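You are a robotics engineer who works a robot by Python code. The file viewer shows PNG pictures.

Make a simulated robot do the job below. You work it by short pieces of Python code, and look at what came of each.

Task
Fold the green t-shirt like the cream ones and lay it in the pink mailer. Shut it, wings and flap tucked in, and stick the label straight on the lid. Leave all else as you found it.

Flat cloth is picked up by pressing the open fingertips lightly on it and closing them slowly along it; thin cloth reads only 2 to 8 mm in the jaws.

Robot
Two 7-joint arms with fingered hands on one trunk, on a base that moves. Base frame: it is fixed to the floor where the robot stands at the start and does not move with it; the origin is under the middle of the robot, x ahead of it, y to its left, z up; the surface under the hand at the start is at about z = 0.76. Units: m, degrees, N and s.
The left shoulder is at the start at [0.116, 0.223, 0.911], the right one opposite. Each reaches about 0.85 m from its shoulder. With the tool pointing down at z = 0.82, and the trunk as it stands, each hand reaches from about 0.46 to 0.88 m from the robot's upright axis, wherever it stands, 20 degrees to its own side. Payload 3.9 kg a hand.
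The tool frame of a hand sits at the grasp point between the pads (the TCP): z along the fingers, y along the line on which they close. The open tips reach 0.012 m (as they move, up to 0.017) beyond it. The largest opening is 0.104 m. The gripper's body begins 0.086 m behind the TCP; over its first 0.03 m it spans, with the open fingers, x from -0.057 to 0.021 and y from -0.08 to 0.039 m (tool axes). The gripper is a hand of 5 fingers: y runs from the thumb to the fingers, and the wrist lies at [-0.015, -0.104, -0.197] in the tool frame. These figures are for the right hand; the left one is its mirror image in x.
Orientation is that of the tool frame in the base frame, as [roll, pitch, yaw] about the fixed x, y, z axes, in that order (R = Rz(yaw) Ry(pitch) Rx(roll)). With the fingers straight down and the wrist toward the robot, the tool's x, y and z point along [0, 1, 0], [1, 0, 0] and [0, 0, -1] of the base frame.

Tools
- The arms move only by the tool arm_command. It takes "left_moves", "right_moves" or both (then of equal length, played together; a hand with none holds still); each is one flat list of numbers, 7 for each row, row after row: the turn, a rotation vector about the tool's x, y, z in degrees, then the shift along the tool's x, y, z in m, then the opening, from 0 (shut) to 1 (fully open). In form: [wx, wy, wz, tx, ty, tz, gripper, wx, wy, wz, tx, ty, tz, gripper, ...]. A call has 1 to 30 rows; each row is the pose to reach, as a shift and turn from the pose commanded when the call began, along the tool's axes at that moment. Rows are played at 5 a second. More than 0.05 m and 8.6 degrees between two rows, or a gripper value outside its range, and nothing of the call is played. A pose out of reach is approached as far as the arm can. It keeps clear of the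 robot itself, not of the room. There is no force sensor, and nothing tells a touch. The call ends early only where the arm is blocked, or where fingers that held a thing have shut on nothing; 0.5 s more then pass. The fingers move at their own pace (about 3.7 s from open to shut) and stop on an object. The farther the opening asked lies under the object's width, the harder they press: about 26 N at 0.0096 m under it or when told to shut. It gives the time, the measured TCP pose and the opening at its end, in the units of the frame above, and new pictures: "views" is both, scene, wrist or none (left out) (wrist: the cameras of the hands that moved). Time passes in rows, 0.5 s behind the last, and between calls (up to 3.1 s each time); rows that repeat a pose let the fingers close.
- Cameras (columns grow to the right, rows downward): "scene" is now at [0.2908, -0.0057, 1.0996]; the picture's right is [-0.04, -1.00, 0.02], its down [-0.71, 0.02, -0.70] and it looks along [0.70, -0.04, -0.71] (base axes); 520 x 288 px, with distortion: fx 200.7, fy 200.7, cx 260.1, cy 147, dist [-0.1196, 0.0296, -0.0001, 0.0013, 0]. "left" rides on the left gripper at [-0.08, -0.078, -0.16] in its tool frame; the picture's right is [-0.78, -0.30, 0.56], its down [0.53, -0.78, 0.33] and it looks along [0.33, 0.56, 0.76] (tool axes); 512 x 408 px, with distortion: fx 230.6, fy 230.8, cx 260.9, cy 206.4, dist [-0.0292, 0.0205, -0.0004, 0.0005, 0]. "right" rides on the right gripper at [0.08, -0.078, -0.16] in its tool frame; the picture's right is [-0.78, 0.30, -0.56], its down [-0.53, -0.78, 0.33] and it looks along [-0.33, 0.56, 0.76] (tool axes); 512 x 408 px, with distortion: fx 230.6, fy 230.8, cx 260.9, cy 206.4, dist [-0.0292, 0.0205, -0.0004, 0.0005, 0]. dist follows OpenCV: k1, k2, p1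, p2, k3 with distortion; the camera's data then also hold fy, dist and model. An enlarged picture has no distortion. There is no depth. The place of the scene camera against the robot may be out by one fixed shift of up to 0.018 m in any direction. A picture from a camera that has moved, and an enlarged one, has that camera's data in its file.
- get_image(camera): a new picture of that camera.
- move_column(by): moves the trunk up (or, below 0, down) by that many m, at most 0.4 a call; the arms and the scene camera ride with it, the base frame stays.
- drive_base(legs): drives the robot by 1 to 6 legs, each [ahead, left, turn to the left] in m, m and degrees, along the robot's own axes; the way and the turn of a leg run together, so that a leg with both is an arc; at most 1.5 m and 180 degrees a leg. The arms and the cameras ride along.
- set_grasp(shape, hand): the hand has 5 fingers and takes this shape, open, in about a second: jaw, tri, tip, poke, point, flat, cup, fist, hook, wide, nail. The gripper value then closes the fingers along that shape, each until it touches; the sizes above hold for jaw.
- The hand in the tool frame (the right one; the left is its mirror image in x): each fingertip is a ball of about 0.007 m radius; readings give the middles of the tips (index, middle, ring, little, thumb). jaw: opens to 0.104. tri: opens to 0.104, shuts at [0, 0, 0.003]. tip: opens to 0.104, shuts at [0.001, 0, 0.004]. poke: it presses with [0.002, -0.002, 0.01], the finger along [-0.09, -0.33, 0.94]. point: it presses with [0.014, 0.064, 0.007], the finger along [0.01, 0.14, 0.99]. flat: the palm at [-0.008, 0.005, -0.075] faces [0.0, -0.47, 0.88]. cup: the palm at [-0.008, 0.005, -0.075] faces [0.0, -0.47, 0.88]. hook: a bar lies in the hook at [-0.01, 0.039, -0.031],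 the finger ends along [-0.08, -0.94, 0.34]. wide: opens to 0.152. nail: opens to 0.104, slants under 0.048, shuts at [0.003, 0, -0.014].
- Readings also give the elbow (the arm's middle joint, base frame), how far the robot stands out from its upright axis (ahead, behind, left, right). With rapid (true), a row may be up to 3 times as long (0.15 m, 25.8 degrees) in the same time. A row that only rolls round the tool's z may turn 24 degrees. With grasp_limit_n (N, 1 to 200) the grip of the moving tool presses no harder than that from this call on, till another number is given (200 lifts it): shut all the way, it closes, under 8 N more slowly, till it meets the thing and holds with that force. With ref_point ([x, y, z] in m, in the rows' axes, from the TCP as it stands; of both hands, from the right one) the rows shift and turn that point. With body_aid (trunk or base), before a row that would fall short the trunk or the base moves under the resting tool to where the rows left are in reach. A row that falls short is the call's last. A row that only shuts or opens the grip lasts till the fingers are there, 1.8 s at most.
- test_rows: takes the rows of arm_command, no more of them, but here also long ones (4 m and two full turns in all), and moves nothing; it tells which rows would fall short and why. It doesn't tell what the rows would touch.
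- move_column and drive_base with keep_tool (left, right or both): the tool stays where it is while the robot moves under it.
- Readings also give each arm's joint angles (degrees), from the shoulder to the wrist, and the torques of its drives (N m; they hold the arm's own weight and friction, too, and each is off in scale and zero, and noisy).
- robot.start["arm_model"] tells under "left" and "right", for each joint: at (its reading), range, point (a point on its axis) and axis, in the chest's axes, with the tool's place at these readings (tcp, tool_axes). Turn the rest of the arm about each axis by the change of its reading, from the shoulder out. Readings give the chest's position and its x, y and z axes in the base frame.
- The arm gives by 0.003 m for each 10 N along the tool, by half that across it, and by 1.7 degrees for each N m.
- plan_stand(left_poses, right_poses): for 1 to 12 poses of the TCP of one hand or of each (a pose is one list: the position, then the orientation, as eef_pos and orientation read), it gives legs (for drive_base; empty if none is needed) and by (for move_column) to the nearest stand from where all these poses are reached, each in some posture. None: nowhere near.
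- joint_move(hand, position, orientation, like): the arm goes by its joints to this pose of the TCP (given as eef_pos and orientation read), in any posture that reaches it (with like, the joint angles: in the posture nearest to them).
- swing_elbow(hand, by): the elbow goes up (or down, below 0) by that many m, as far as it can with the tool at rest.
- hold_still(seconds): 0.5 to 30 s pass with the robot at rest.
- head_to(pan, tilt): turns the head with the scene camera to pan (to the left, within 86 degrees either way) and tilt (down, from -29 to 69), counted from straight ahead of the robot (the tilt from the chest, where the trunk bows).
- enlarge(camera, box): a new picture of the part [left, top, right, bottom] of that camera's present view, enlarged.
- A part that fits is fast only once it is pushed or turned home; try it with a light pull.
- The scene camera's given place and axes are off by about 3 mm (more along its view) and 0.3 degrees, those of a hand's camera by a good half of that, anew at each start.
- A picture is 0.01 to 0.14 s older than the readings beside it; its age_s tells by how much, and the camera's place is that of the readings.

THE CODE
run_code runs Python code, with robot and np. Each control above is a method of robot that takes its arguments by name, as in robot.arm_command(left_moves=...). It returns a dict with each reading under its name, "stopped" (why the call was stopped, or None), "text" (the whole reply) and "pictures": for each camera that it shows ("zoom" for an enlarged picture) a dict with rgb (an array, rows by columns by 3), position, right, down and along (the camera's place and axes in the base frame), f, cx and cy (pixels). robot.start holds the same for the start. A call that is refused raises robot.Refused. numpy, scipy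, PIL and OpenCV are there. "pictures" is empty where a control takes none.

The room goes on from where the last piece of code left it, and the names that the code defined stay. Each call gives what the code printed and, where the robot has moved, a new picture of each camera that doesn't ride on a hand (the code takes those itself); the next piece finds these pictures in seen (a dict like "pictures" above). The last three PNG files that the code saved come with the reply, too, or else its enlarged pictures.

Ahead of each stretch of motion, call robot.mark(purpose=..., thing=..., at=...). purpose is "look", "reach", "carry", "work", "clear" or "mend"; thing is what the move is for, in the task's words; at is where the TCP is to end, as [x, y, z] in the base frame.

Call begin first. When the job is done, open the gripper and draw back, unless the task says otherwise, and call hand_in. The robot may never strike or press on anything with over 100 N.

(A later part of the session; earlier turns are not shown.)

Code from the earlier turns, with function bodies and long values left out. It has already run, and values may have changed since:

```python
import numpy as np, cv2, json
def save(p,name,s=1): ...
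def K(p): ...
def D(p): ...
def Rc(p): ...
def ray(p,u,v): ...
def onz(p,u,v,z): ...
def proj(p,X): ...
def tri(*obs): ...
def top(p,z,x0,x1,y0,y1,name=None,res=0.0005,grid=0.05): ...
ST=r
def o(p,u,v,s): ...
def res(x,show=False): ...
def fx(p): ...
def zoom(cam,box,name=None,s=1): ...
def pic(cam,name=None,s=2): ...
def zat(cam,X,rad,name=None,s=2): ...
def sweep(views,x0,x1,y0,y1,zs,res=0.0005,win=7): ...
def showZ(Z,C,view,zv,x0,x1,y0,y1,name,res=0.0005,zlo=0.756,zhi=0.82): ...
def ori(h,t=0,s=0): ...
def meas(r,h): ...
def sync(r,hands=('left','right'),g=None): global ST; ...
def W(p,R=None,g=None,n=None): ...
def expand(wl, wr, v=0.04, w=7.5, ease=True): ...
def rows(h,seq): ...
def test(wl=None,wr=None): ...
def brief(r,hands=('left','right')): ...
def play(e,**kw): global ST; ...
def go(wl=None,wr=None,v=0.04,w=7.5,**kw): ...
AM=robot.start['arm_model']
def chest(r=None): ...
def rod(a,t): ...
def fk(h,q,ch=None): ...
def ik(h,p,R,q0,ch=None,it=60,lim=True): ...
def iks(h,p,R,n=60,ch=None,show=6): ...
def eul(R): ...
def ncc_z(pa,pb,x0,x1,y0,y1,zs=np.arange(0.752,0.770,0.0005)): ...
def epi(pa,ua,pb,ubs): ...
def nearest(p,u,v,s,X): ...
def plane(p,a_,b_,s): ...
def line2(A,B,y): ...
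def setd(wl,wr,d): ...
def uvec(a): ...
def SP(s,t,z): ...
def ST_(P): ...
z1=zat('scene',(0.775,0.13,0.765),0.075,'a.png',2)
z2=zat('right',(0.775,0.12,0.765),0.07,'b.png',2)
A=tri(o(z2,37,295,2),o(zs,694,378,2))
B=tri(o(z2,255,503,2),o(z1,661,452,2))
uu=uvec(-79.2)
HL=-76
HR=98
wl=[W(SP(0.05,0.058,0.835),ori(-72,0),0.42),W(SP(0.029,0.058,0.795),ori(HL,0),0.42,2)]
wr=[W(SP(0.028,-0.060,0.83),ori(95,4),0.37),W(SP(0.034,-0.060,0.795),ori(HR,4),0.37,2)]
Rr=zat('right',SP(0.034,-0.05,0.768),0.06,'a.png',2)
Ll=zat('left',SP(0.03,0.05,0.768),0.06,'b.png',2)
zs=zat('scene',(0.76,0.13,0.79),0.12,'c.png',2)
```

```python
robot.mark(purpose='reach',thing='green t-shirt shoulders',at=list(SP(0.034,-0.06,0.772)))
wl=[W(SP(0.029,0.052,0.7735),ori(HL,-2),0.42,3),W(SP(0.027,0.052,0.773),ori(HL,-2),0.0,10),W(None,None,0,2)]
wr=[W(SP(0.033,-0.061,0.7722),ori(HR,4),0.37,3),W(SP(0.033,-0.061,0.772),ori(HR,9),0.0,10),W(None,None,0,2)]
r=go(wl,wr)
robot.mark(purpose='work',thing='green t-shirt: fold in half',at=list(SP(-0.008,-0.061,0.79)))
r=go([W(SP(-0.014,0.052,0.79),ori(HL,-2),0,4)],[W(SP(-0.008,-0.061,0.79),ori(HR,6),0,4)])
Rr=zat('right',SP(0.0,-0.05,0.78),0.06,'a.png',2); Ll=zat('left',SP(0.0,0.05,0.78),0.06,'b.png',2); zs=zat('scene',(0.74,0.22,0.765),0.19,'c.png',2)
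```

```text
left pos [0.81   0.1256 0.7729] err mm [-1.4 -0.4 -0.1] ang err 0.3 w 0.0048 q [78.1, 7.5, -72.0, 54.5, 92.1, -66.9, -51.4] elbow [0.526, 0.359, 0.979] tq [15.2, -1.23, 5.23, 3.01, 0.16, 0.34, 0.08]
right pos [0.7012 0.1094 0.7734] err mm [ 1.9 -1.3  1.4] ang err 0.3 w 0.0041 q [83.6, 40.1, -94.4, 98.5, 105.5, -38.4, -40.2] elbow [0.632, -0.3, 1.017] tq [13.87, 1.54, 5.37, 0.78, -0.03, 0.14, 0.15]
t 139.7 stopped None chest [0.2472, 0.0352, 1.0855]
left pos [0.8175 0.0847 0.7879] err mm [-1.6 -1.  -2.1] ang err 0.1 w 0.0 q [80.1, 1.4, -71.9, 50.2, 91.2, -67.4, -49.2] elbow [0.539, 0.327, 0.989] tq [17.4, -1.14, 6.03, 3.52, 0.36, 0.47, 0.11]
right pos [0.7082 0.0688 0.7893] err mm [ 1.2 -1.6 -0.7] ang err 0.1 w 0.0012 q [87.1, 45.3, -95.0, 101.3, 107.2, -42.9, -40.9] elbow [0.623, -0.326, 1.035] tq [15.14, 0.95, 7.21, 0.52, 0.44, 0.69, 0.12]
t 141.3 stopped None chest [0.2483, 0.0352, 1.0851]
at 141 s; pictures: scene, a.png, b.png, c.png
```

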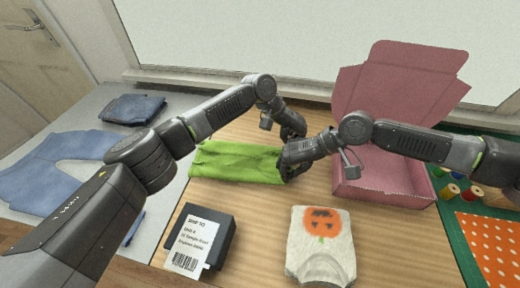

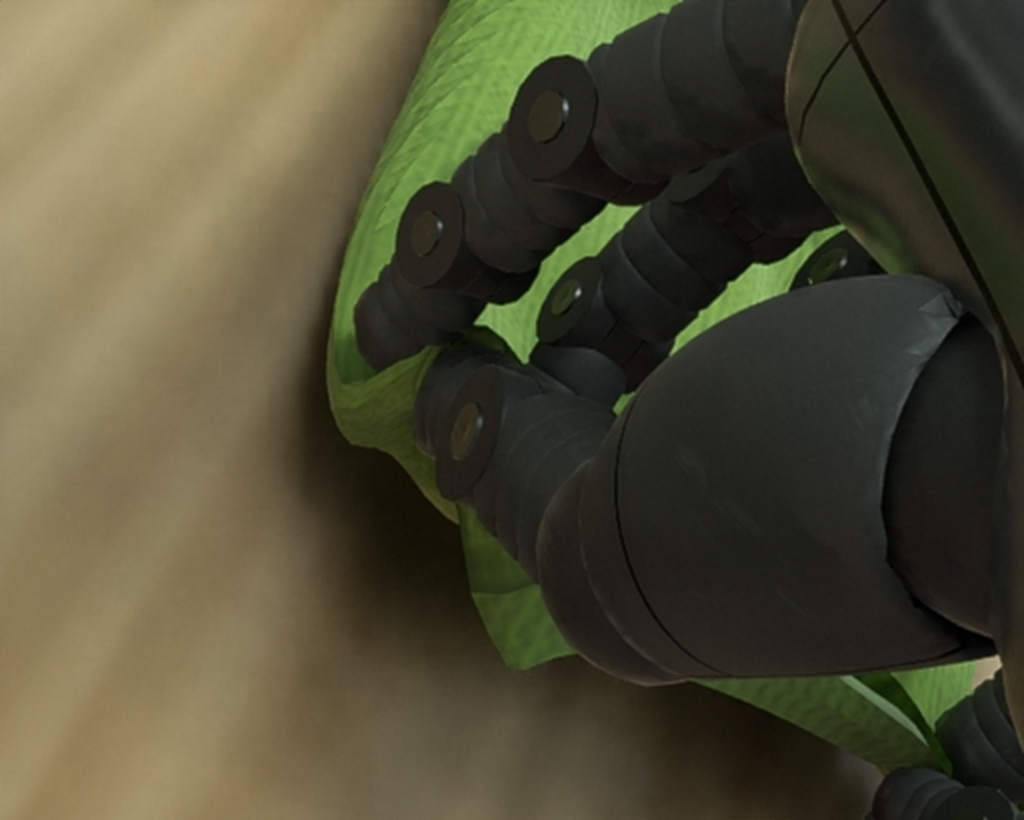

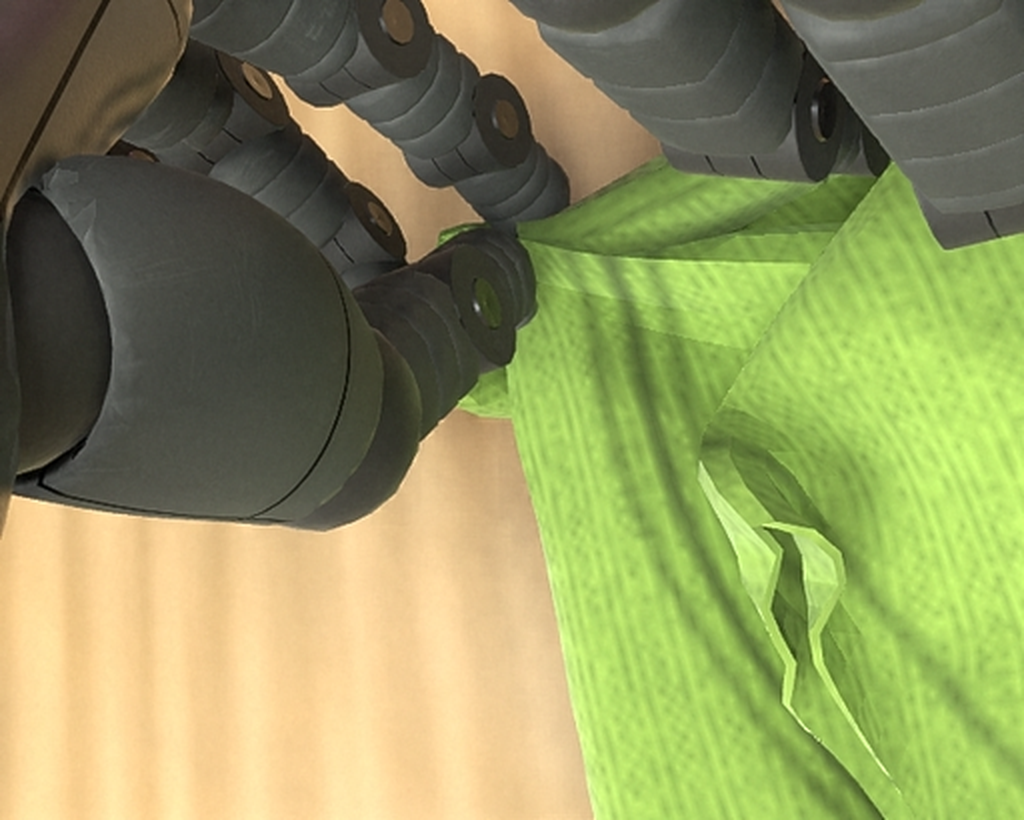

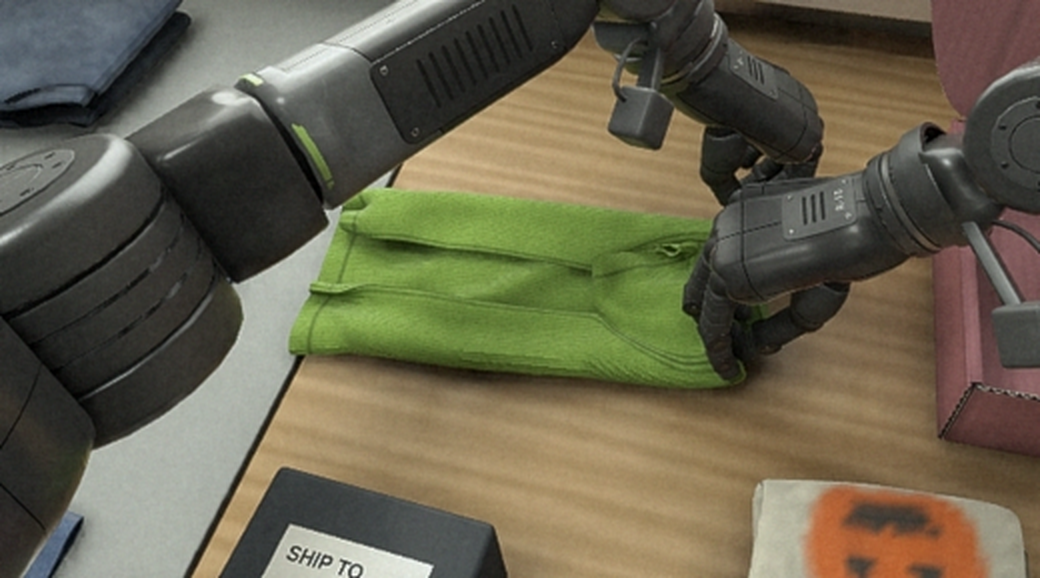

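```python
for nm,u,v in (('hem near',290,352),('hem mid',322,262),('hem far',345,203),('far c',365,190),('near crease mid',500,370),('far crease mid',550,208)):
    P=onz(*o(zs,u,v,2),0.766); print(nm,P,ST_(P))
top(zs,0.766,0.60,0.90,0.02,0.48,'a.png',res=0.0004)
```

```text
hem near [0.6483 0.3583 0.766 ] [ 0.2858 -0.0647]
hem mid [0.7222 0.3714 0.766 ] [0.2848 0.0103]
hem far [0.778  0.3798 0.766 ] [0.2826 0.0667]
far c [0.7939 0.3706 0.766 ] [0.2706 0.0807]
near crease mid [0.6684 0.2197 0.766 ] [ 0.1459 -0.071 ]
far crease mid [0.8101 0.228  0.766 ] [0.1275 0.0698]
at 141 s; pictures: a.png
```

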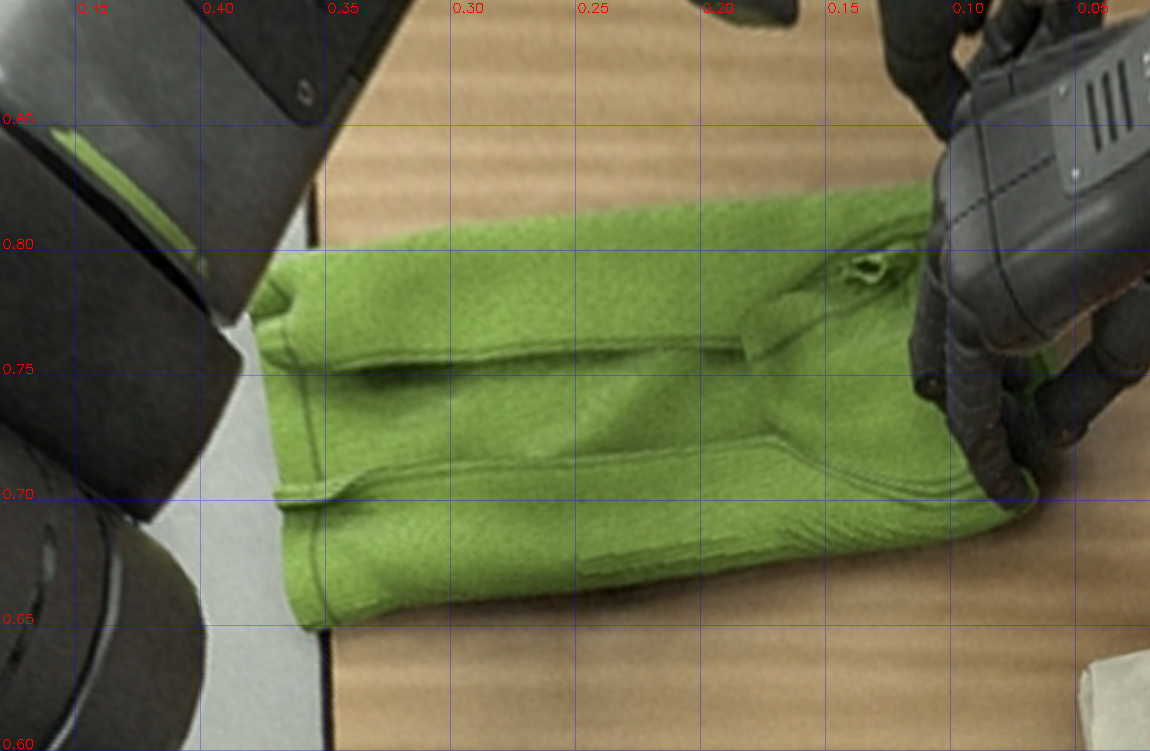

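```python
robot.mark(purpose='work',thing='green t-shirt: fold in half',at=list(SP(0.25,-0.055,0.79)))
arc=[(0.003,0.815),(0.022,0.842),(0.048,0.864),(0.08,0.877),(0.113,0.882),(0.146,0.880),(0.178,0.870),(0.206,0.853),(0.228,0.831)]
wl=[];wr=[]
for i,(s,z) in enumerate(arc):
    f=(s+0.008)/0.258
    wr.append(W(SP(s,-0.061+0.006*f,z),ori(HR,6-21*f),0,1))
    wl.append(W(SP(s-0.006+0.012*f,0.052+0.006*f,z+0.001),ori(HL,-2+24*f),0,1))
r=go(wl,wr)
Rr=pic('right','a.png',2); Ll=pic('left','b.png',2); zs=zat('scene',(0.74,0.27,0.79),0.14,'c.png',2)
```

```text
left pos [0.7766 0.3288 0.8307] err mm [-1.6 -0.5 -1.3] ang err 0.4 w 0.0 q [71.7, 32.5, -53.8, 56.2, 114.9, -79.3, -77.4] elbow [0.446, 0.482, 0.969] tq [16.64, 1.78, 6.28, 3.46, 0.76, 0.41, 0.08]
right pos [0.6682 0.3034 0.8306] err mm [ 0.1  0.1 -0.4] ang err 0.5 w 0.0012 q [98.2, -4.2, -97.8, 67.3, 99.7, -59.6, -15.4] elbow [0.642, -0.051, 1.083] tq [18.19, 0.69, 6.58, -0.59, 0.2, 0.57, 0.12]
t 144.4 stopped None chest [0.2474, 0.0379, 1.0859]
at 144 s; pictures: scene, a.png, b.png, c.png
```

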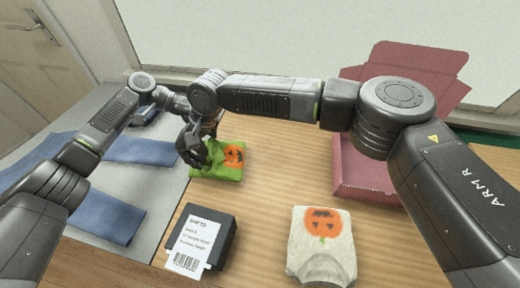

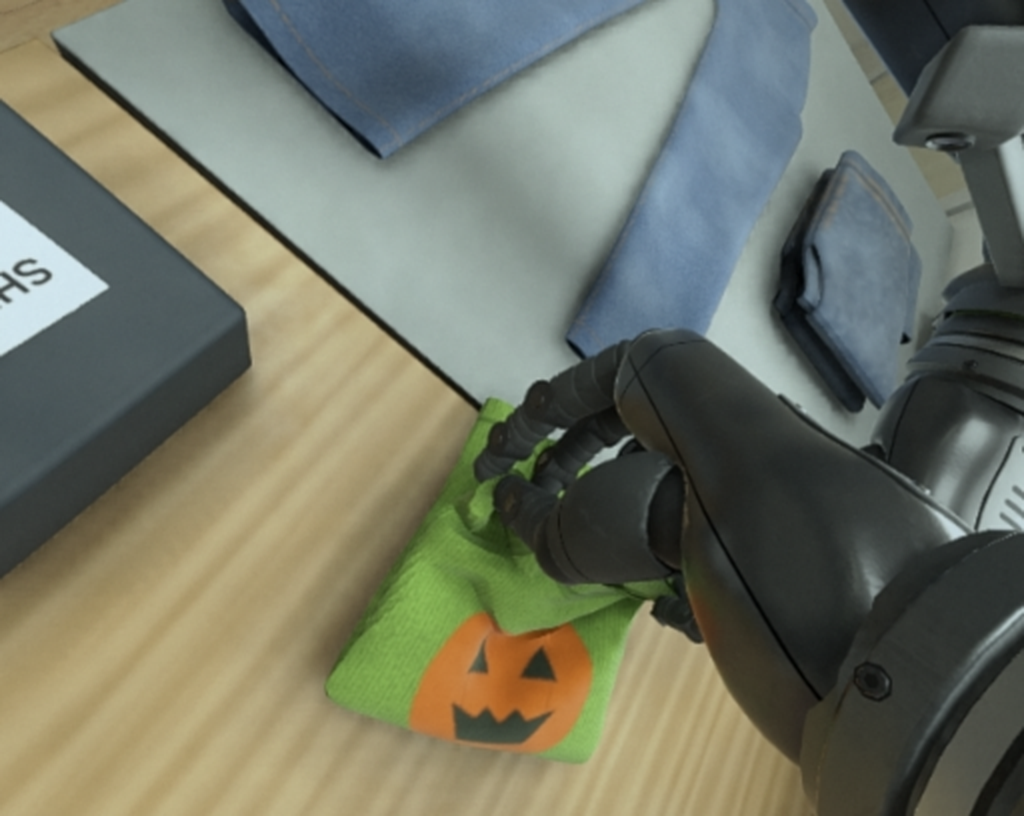

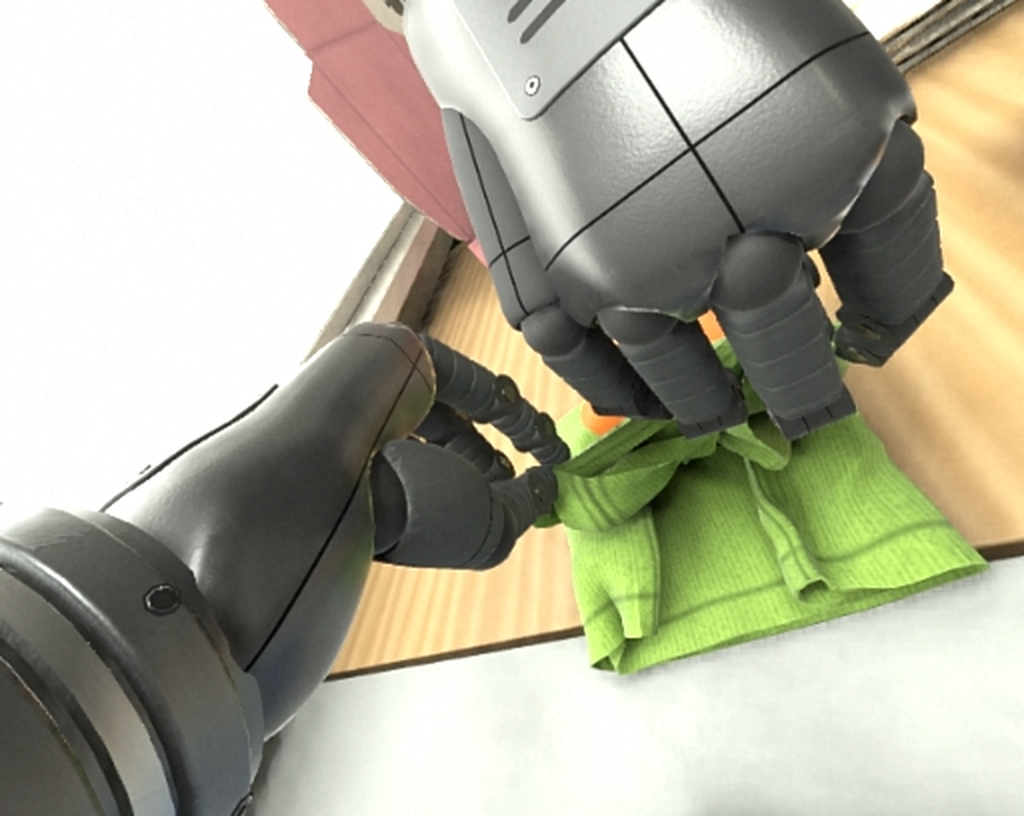

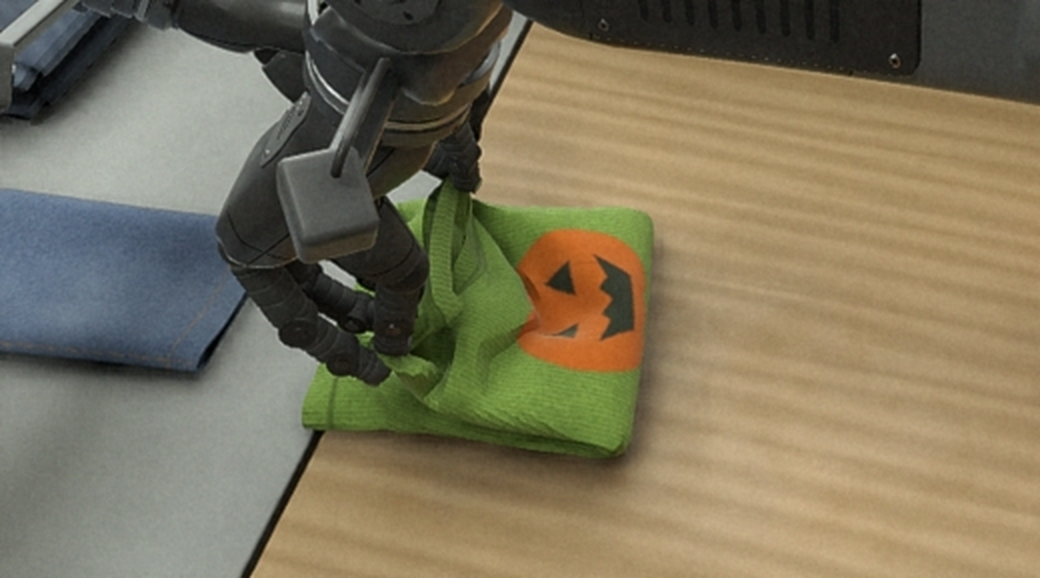

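```python
for nm,a,b in (('fold near',o(zs,626,452,2),o(Rr,327,688,2)),('fold far',o(zs,650,213,2),o(Rr,585,762,2)),('hem near',o(zs,303,425,2),o(Ll,988,567,2))):
    P,e=tri(a,b); print(nm,P,e,ST_(P))
for nm,u,v in (('hem far',622,674),('hem mid',810,612)):
    P=onz(*o(Ll,u,v,2),0.764); print(nm,P,ST_(P))
z2=zat('right',SP(0.2,-0.03,0.80),0.06,'a.png',2); z3=zat('scene',SP(0.22,0,0.80),0.06,'b.png',2); z4=zat('left',SP(0.23,0.0,0.80),0.06,'c.png',2)
```

```text
fold near [0.6673 0.2013 0.7726] [0.0007, 0.0007] [ 0.128  -0.0755]
fold far [0.8123 0.2323 0.7756] [0.0009, 0.0009] [0.1313 0.0728]
hem near [0.6478 0.3593 0.7664] [0.0004, 0.0004] [ 0.2868 -0.065 ]
hem far [0.7746 0.3794 0.764 ] [0.2829 0.0633]
hem mid [0.6984 0.365  0.764 ] [ 0.2829 -0.0143]
at 144 s; pictures: a.png, b.png, c.png
```

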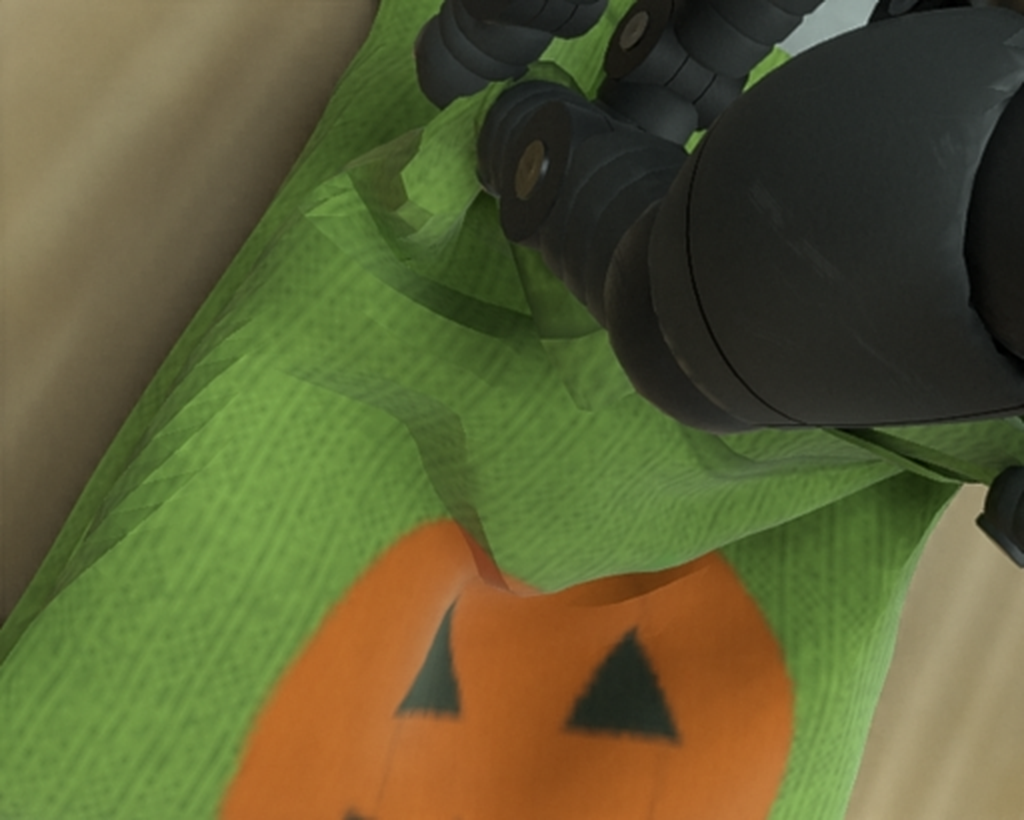

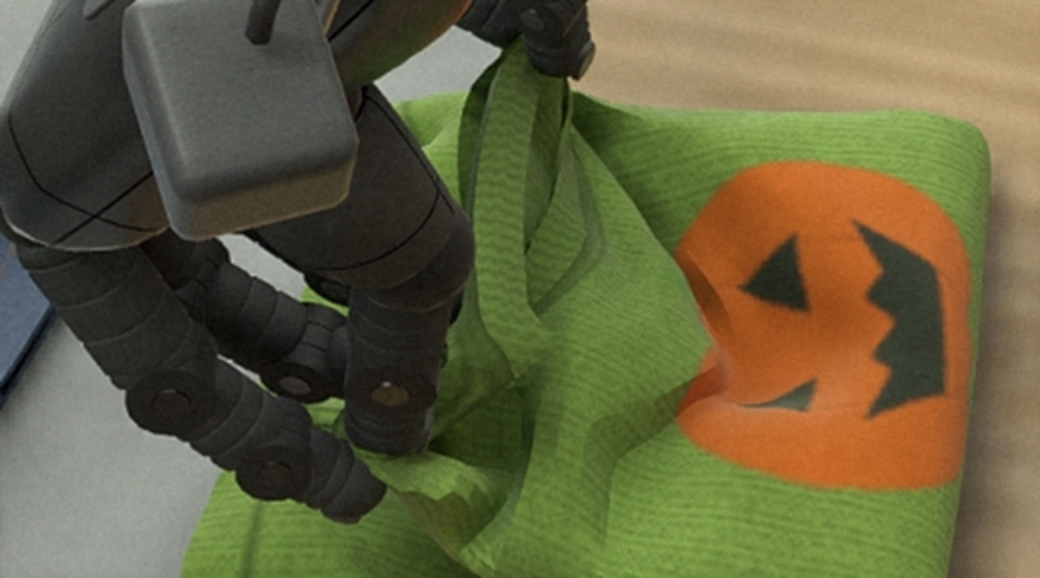

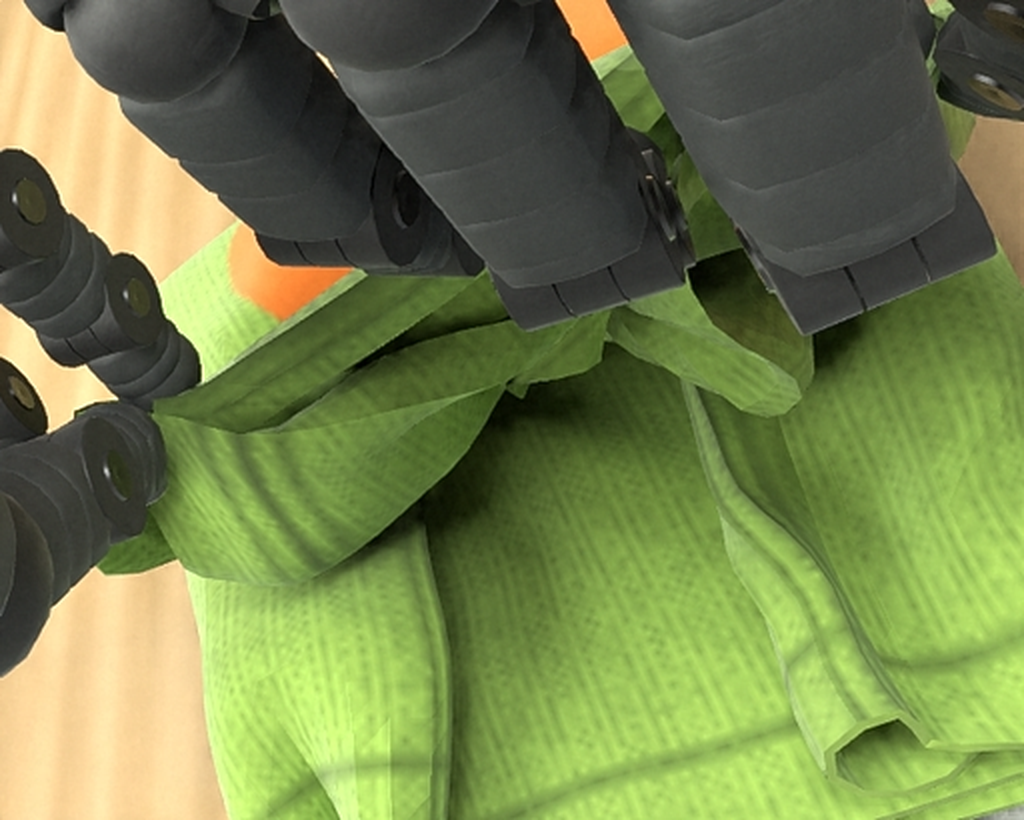

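```python
wr=[W(SP(0.247,-0.056,0.812),ori(HR,-16),0,1),W(SP(0.258,-0.057,0.797),ori(HR,-18),0,1),W(SP(0.262,-0.057,0.788),ori(HR,-18),0,1)]
wl=[W(SP(0.255,0.059,0.813),ori(HL,23),0,1),W(SP(0.267,0.06,0.798),ori(HL,25),0,1),W(SP(0.271,0.06,0.789),ori(HL,25),0,1)]
r=go(wl,wr)
z2=zat('right',SP(0.23,-0.02,0.78),0.08,'a.png',2); zs=zat('scene',SP(0.22,0,0.78),0.09,'b.png',2); z4=zat('left',SP(0.26,0.0,0.78),0.08,'c.png',2)
```

```text
left pos [0.7725 0.3663 0.7885] err mm [-1.1 -0.8 -0.5] ang err 0.1 w 0.0 q [69.1, 30.6, -50.7, 42.4, 118.7, -84.5, -90.8] elbow [0.447, 0.473, 0.953] tq [16.24, 2.51, 4.85, 3.29, 0.58, 0.24, 0.01]
right pos [0.661  0.3365 0.7877] err mm [ 0.7  0.1 -0.3] ang err 0.4 w 0.0012 q [90.7, -15.2, -94.0, 51.3, 92.3, -66.0, -19.2] elbow [0.612, 0.005, 1.042] tq [16.63, -1.35, 5.26, 0.44, 0.31, 0.48, 0.16]
t 145.5 stopped None chest [0.2477, 0.0384, 1.0843]
at 146 s; pictures: scene, a.png, b.png, c.png
```

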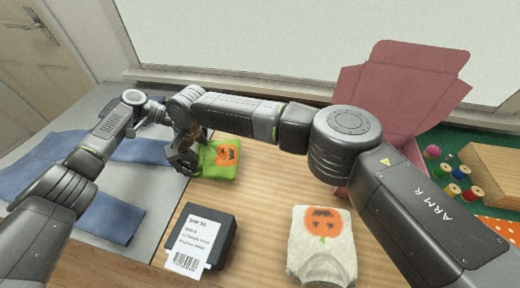

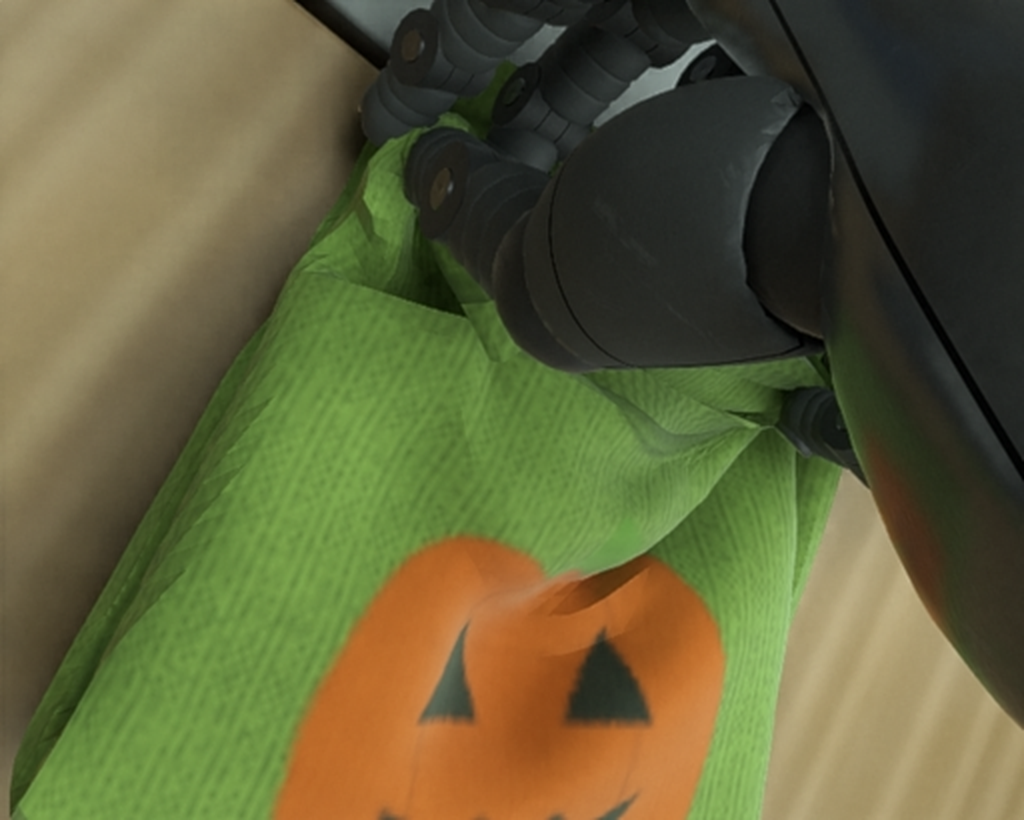

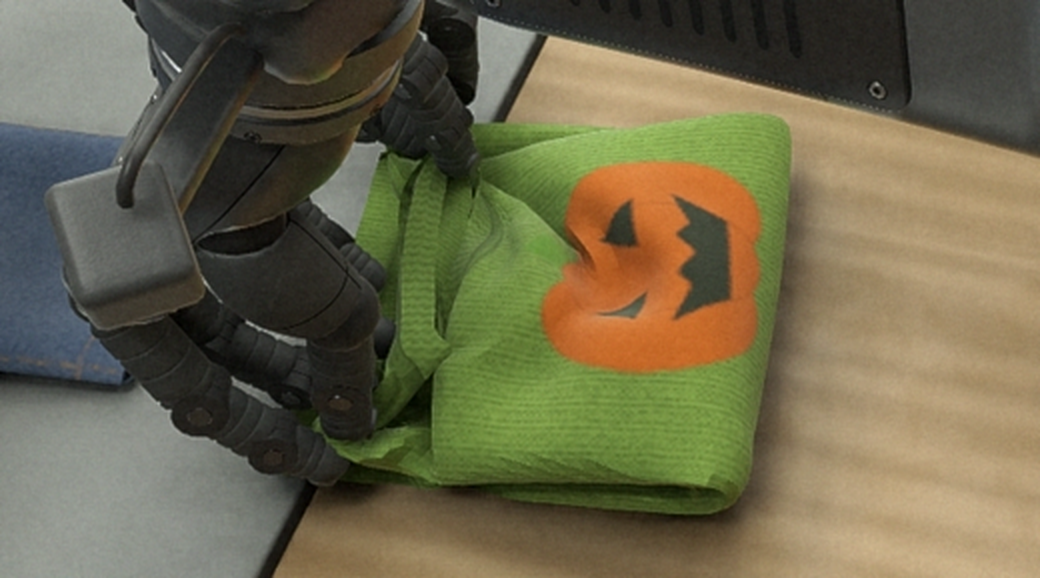

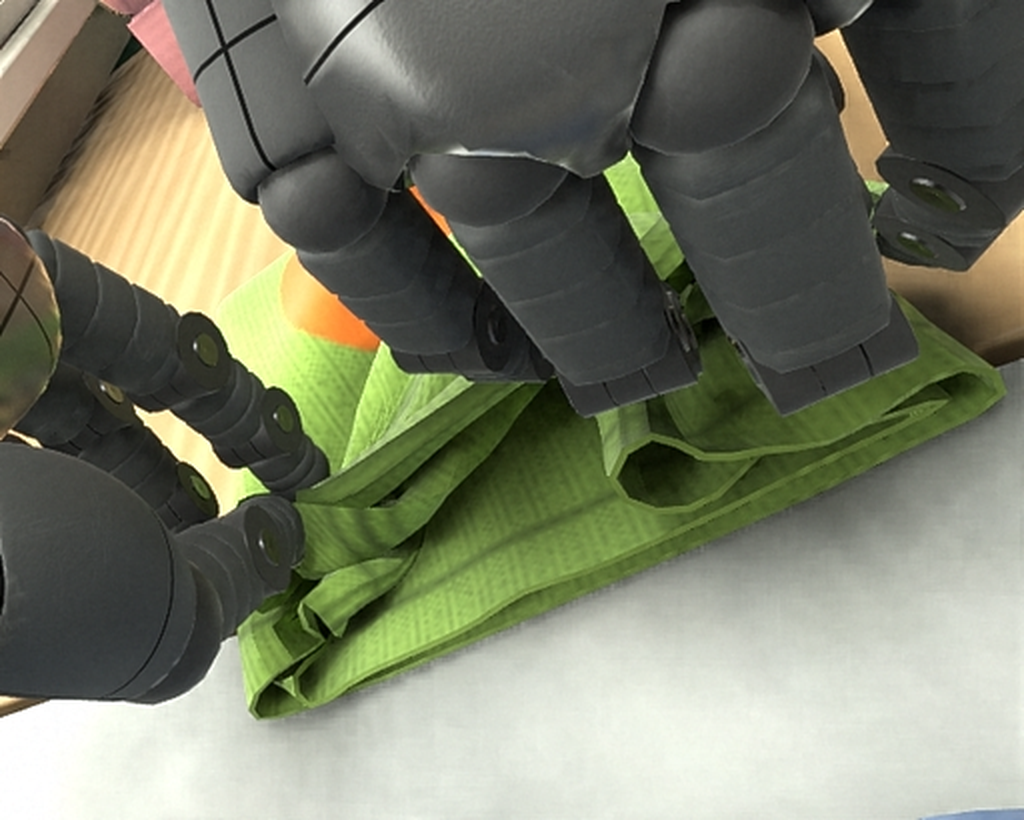

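```python
for nm,p,u,v,z in (('fold near',zs,745,500,0.7726),('fold far',zs,788,120,0.7756),('hem near',z4,1003,385,0.766),('hem far',z4,258,718,0.764),('hem mid',z4,650,575,0.763),('backfold edge',zs,433,400,0.785),('collar',zs,440,350,0.79)):
    P=onz(*o(p,u,v,2),z); print(nm,P,ST_(P))
print(tri(o(zs,446,354,2),o(z2,492,358,2)))
print(ST['text'])
```

```text
fold near [0.6677 0.2161 0.7726] [ 0.1425 -0.0723]
fold far [0.8177 0.2495 0.7756] [0.1471 0.0813]
hem near [0.6456 0.3651 0.766 ] [ 0.2929 -0.0661]
hem far [0.7859 0.3881 0.764 ] [0.2893 0.0761]
hem mid [0.7017 0.3787 0.763 ] [ 0.2959 -0.0084]
backfold edge [0.6715 0.3169 0.785 ] [ 0.2408 -0.0496]
collar [0.6864 0.3202 0.79  ] [ 0.2412 -0.0344]
(array([0.6834, 0.3155, 0.7946]), [0.0006, 0.0006])
time_s: 145.5
left_eef_pos: [0.7725, 0.3663, 0.7885]
left_orientation: [155.0, -0.1, 14.1]
left_grip_width: 0.0
left_shape: jaw
left_fingertips: [[-0.0139, 0.0123, 0.0054], [0.0107, 0.001, 0.0019], [0.0281, 0.0002, 0.0008], [0.0431, 0.002, -0.0125], [-0.0054, 0.0015, -0.0001]]
left_joint angles: [69.1, 30.6, -50.7, 42.4, 118.7, -84.5, -90.8]
left_joint torques: [16.24, 2.51, 4.85, 3.29, 0.58, 0.24, 0.01]
left_elbow: [0.447, 0.473, 0.953]
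right_eef_pos: [0.661, 0.3365, 0.7877]
right_orientation: [-162.0, 0.0, -171.6]
right_grip_width: 0.0012
right_shape: jaw
right_fingertips: [[0.0144, 0.0091, 0.0039], [-0.01, 0.0064, 0.0033], [-0.027, 0.003, 0.0003], [-0.043, 0.0035, -0.0116], [0.0031, 0.0021, -0.0006]]
right_joint angles: [90.7, -15.2, -94.0, 51.3, 92.3, -66.0, -19.2]
right_joint torques: [16.63, -1.35, 5.26, 0.44, 0.31, 0.48, 0.16]
right_elbow: [0.612, 0.005, 1.042]
left joints allow a turn about the tool's z of: [10.0, -110.0]
right joints allow a turn about the tool's z of: [70.0, -20.0]
trunk travel left (down, up): [-0.202, 0.19]
robot x, y, heading: [0.2358, 0.0376, 14.1]
stands out: [0.66, 0.41, 0.45, 0.29]
chest position: [0.2477, 0.0384, 1.0843]
chest axes: [[0.9624, 0.2372, -0.1324], [-0.2395, 0.9709, -0.002], [0.1281, 0.0336, 0.9912]]
head pan, tilt: [0.0, 42.0]
at 146 s; pictures: none, as the robot has not moved
```

```python
robot.mark(purpose='clear',thing='green t-shirt',at=list(SP(0.17,-0.01,0.88)))
wr=[W(SP(0.272,-0.057,0.789),ori(HR,-8),0.2,3),W(SP(0.295,-0.057,0.791),ori(HR,4),0.38,3),W(SP(0.322,-0.057,0.797),ori(HR,10),0.42,2),W(SP(0.325,-0.055,0.835),ori(HR,10),0.45,2),W(SP(0.27,-0.04,0.875),ori(HR,8),0.5,2),W(SP(0.16,-0.01,0.885),ori(HR,6),0.55,3)]
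wl=[W(SP(0.281,0.06,0.790),ori(HL,16),0.2,3),W(SP(0.304,0.06,0.791),ori(HL,4),0.38,3),W(SP(0.33,0.06,0.799),ori(HL,-3),0.42,2),W(SP(0.345,0.06,0.835),ori(HL,0),0.45,2),W(SP(0.355,0.06,0.865),ori(-72,3),0.45,2),W(SP(0.36,0.06,0.875),ori(-70,5),0.45,3)]
test(wl,wr)
```

```text
every row is in reach
left fingertips at the last pose, as now bent (base frame): [[0.747, 0.436, 0.869], [0.766, 0.456, 0.872], [0.782, 0.463, 0.873], [0.796, 0.468, 0.886], [0.751, 0.45, 0.874]]
right fingertips at the last pose, as now bent (base frame): [[0.711, 0.251, 0.882], [0.735, 0.252, 0.883], [0.752, 0.25, 0.885], [0.768, 0.253, 0.897], [0.723, 0.246, 0.886]]
at 146 s; pictures: scene
```

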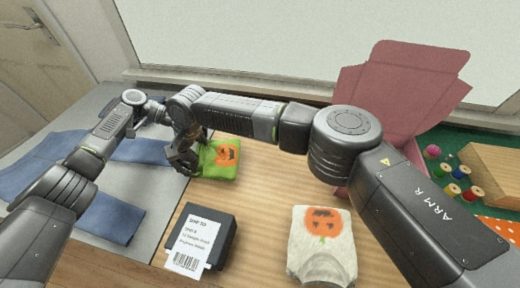

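```python
r=go(wl[:2],wr[:2])
z2=zat('right',SP(0.26,-0.02,0.78),0.08,'a.png',2); zs=zat('scene',SP(0.24,0,0.78),0.09,'b.png',2); z4=zat('left',SP(0.27,0.0,0.78),0.08,'c.png',2)
```

```text
left pos [0.7664 0.3981 0.7896] err mm [-1.  -1.5 -1.4] ang err 0.2 w 0.0377 q [75.1, 33.4, -59.1, 51.0, 104.3, -83.3, -79.5] elbow [0.449, 0.487, 0.982] tq [15.82, 2.23, 5.95, 3.16, 0.63, 0.2, 0.06]
right pos [0.6541 0.3673 0.7912] err mm [-0.  -1.5  0.2] ang err 0.2 w 0.0386 q [83.7, -5.3, -87.9, 64.6, 88.6, -47.7, -19.6] elbow [0.631, -0.047, 1.003] tq [17.69, -1.8, 6.17, 1.24, 0.09, 0.84, 0.14]
t 148.3 stopped None chest [0.2479, 0.0382, 1.0842]
at 149 s; pictures: scene, a.png, b.png, c.png
```

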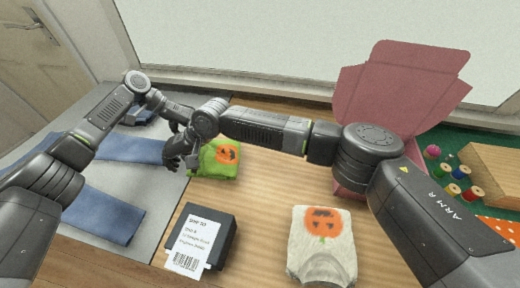

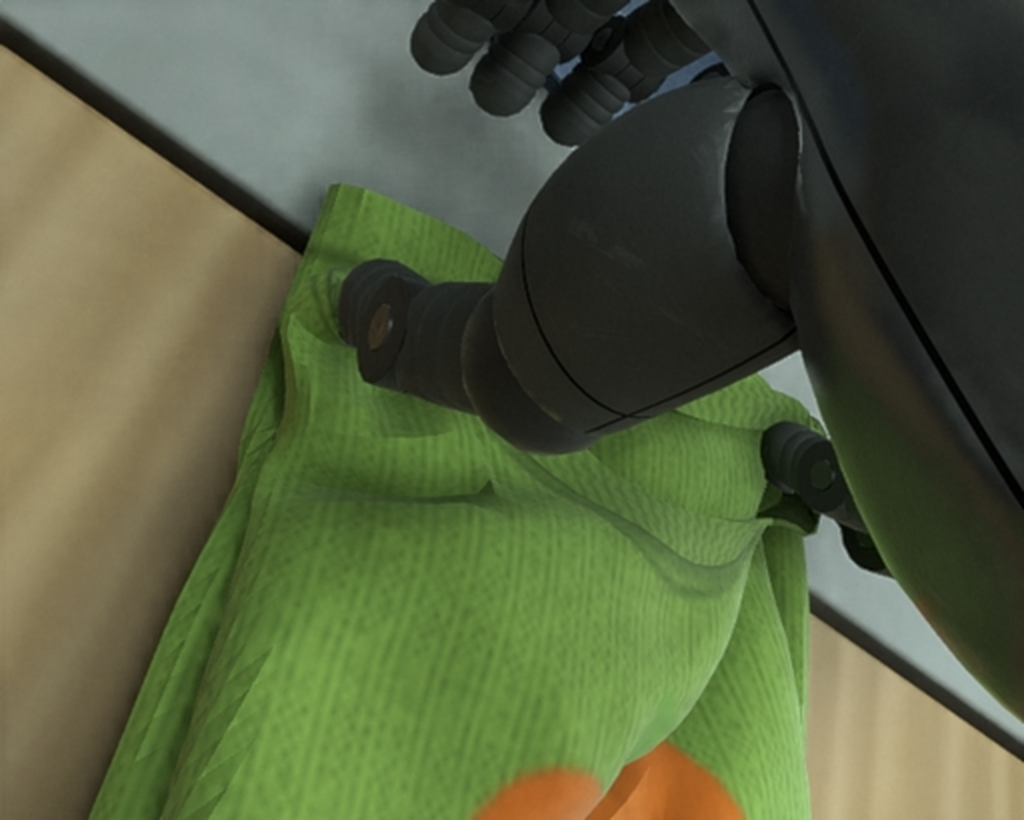

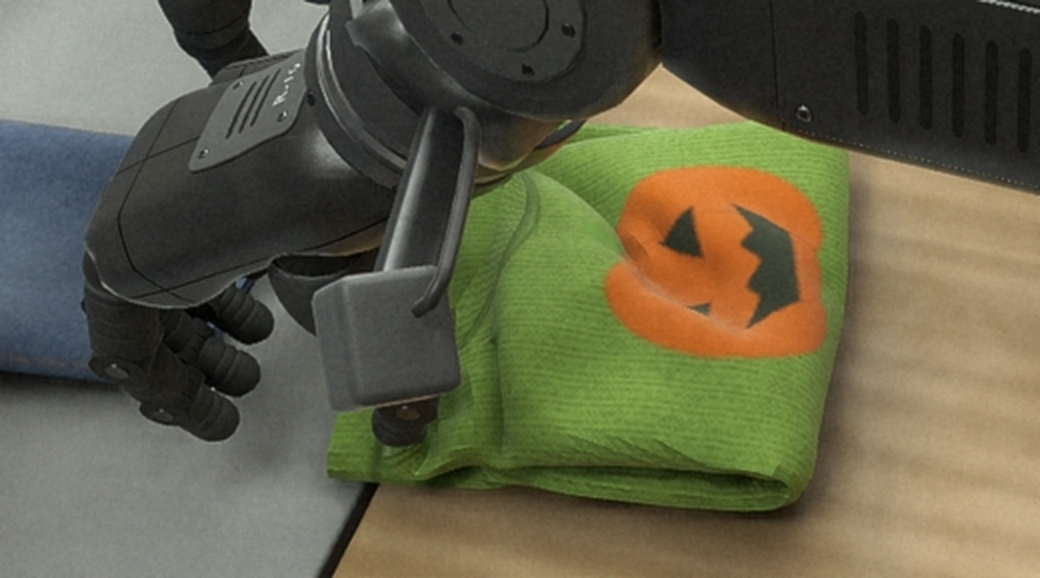

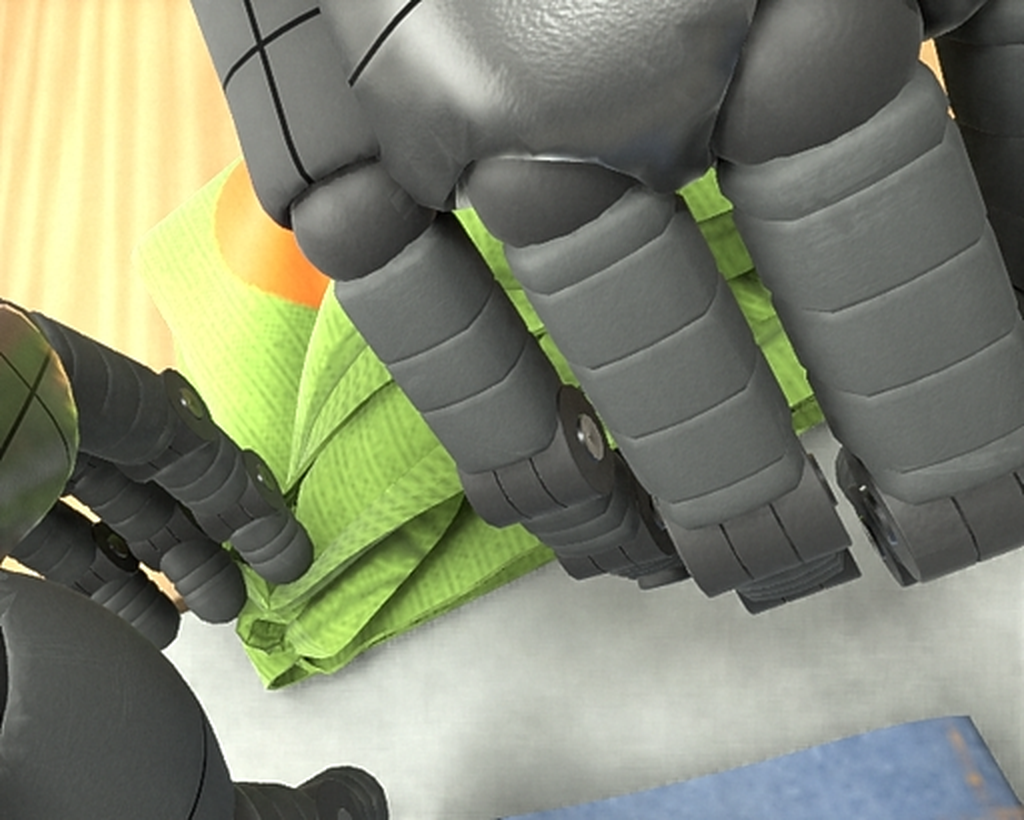

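```python
wr[2]=W(SP(0.322,-0.057,0.794),ori(HR,10),0.42,2)
r=go(wl[2:],wr[2:])
z2=zat('right',SP(0.22,0,0.78),0.11,'a.png',2); zs=zat('scene',SP(0.22,0,0.78),0.10,'b.png',2); z4=zat('left',SP(0.25,0.0,0.78),0.09,'c.png',2)
```

```text
left pos [0.7553 0.4533 0.8736] err mm [-1.6 -1.3 -1.4] ang err 0.2 w 0.0458 q [82.0, 40.1, -57.5, 52.5, 107.1, -88.6, -73.8] elbow [0.43, 0.515, 1.02] tq [15.54, 1.75, 6.12, 2.76, 0.68, 0.24, 0.02]
right pos [0.7257 0.2435 0.8851] err mm [ 0.1 -1.5  0.1] ang err 0.4 w 0.0561 q [89.4, 16.4, -79.1, 79.7, 98.8, -57.1, -26.9] elbow [0.663, -0.167, 1.038] tq [18.83, -0.1, 7.4, 0.74, 0.39, 0.75, 0.07]
t 151.3 stopped None chest [0.2482, 0.0375, 1.0841]
at 151 s; pictures: scene, a.png, b.png, c.png
```

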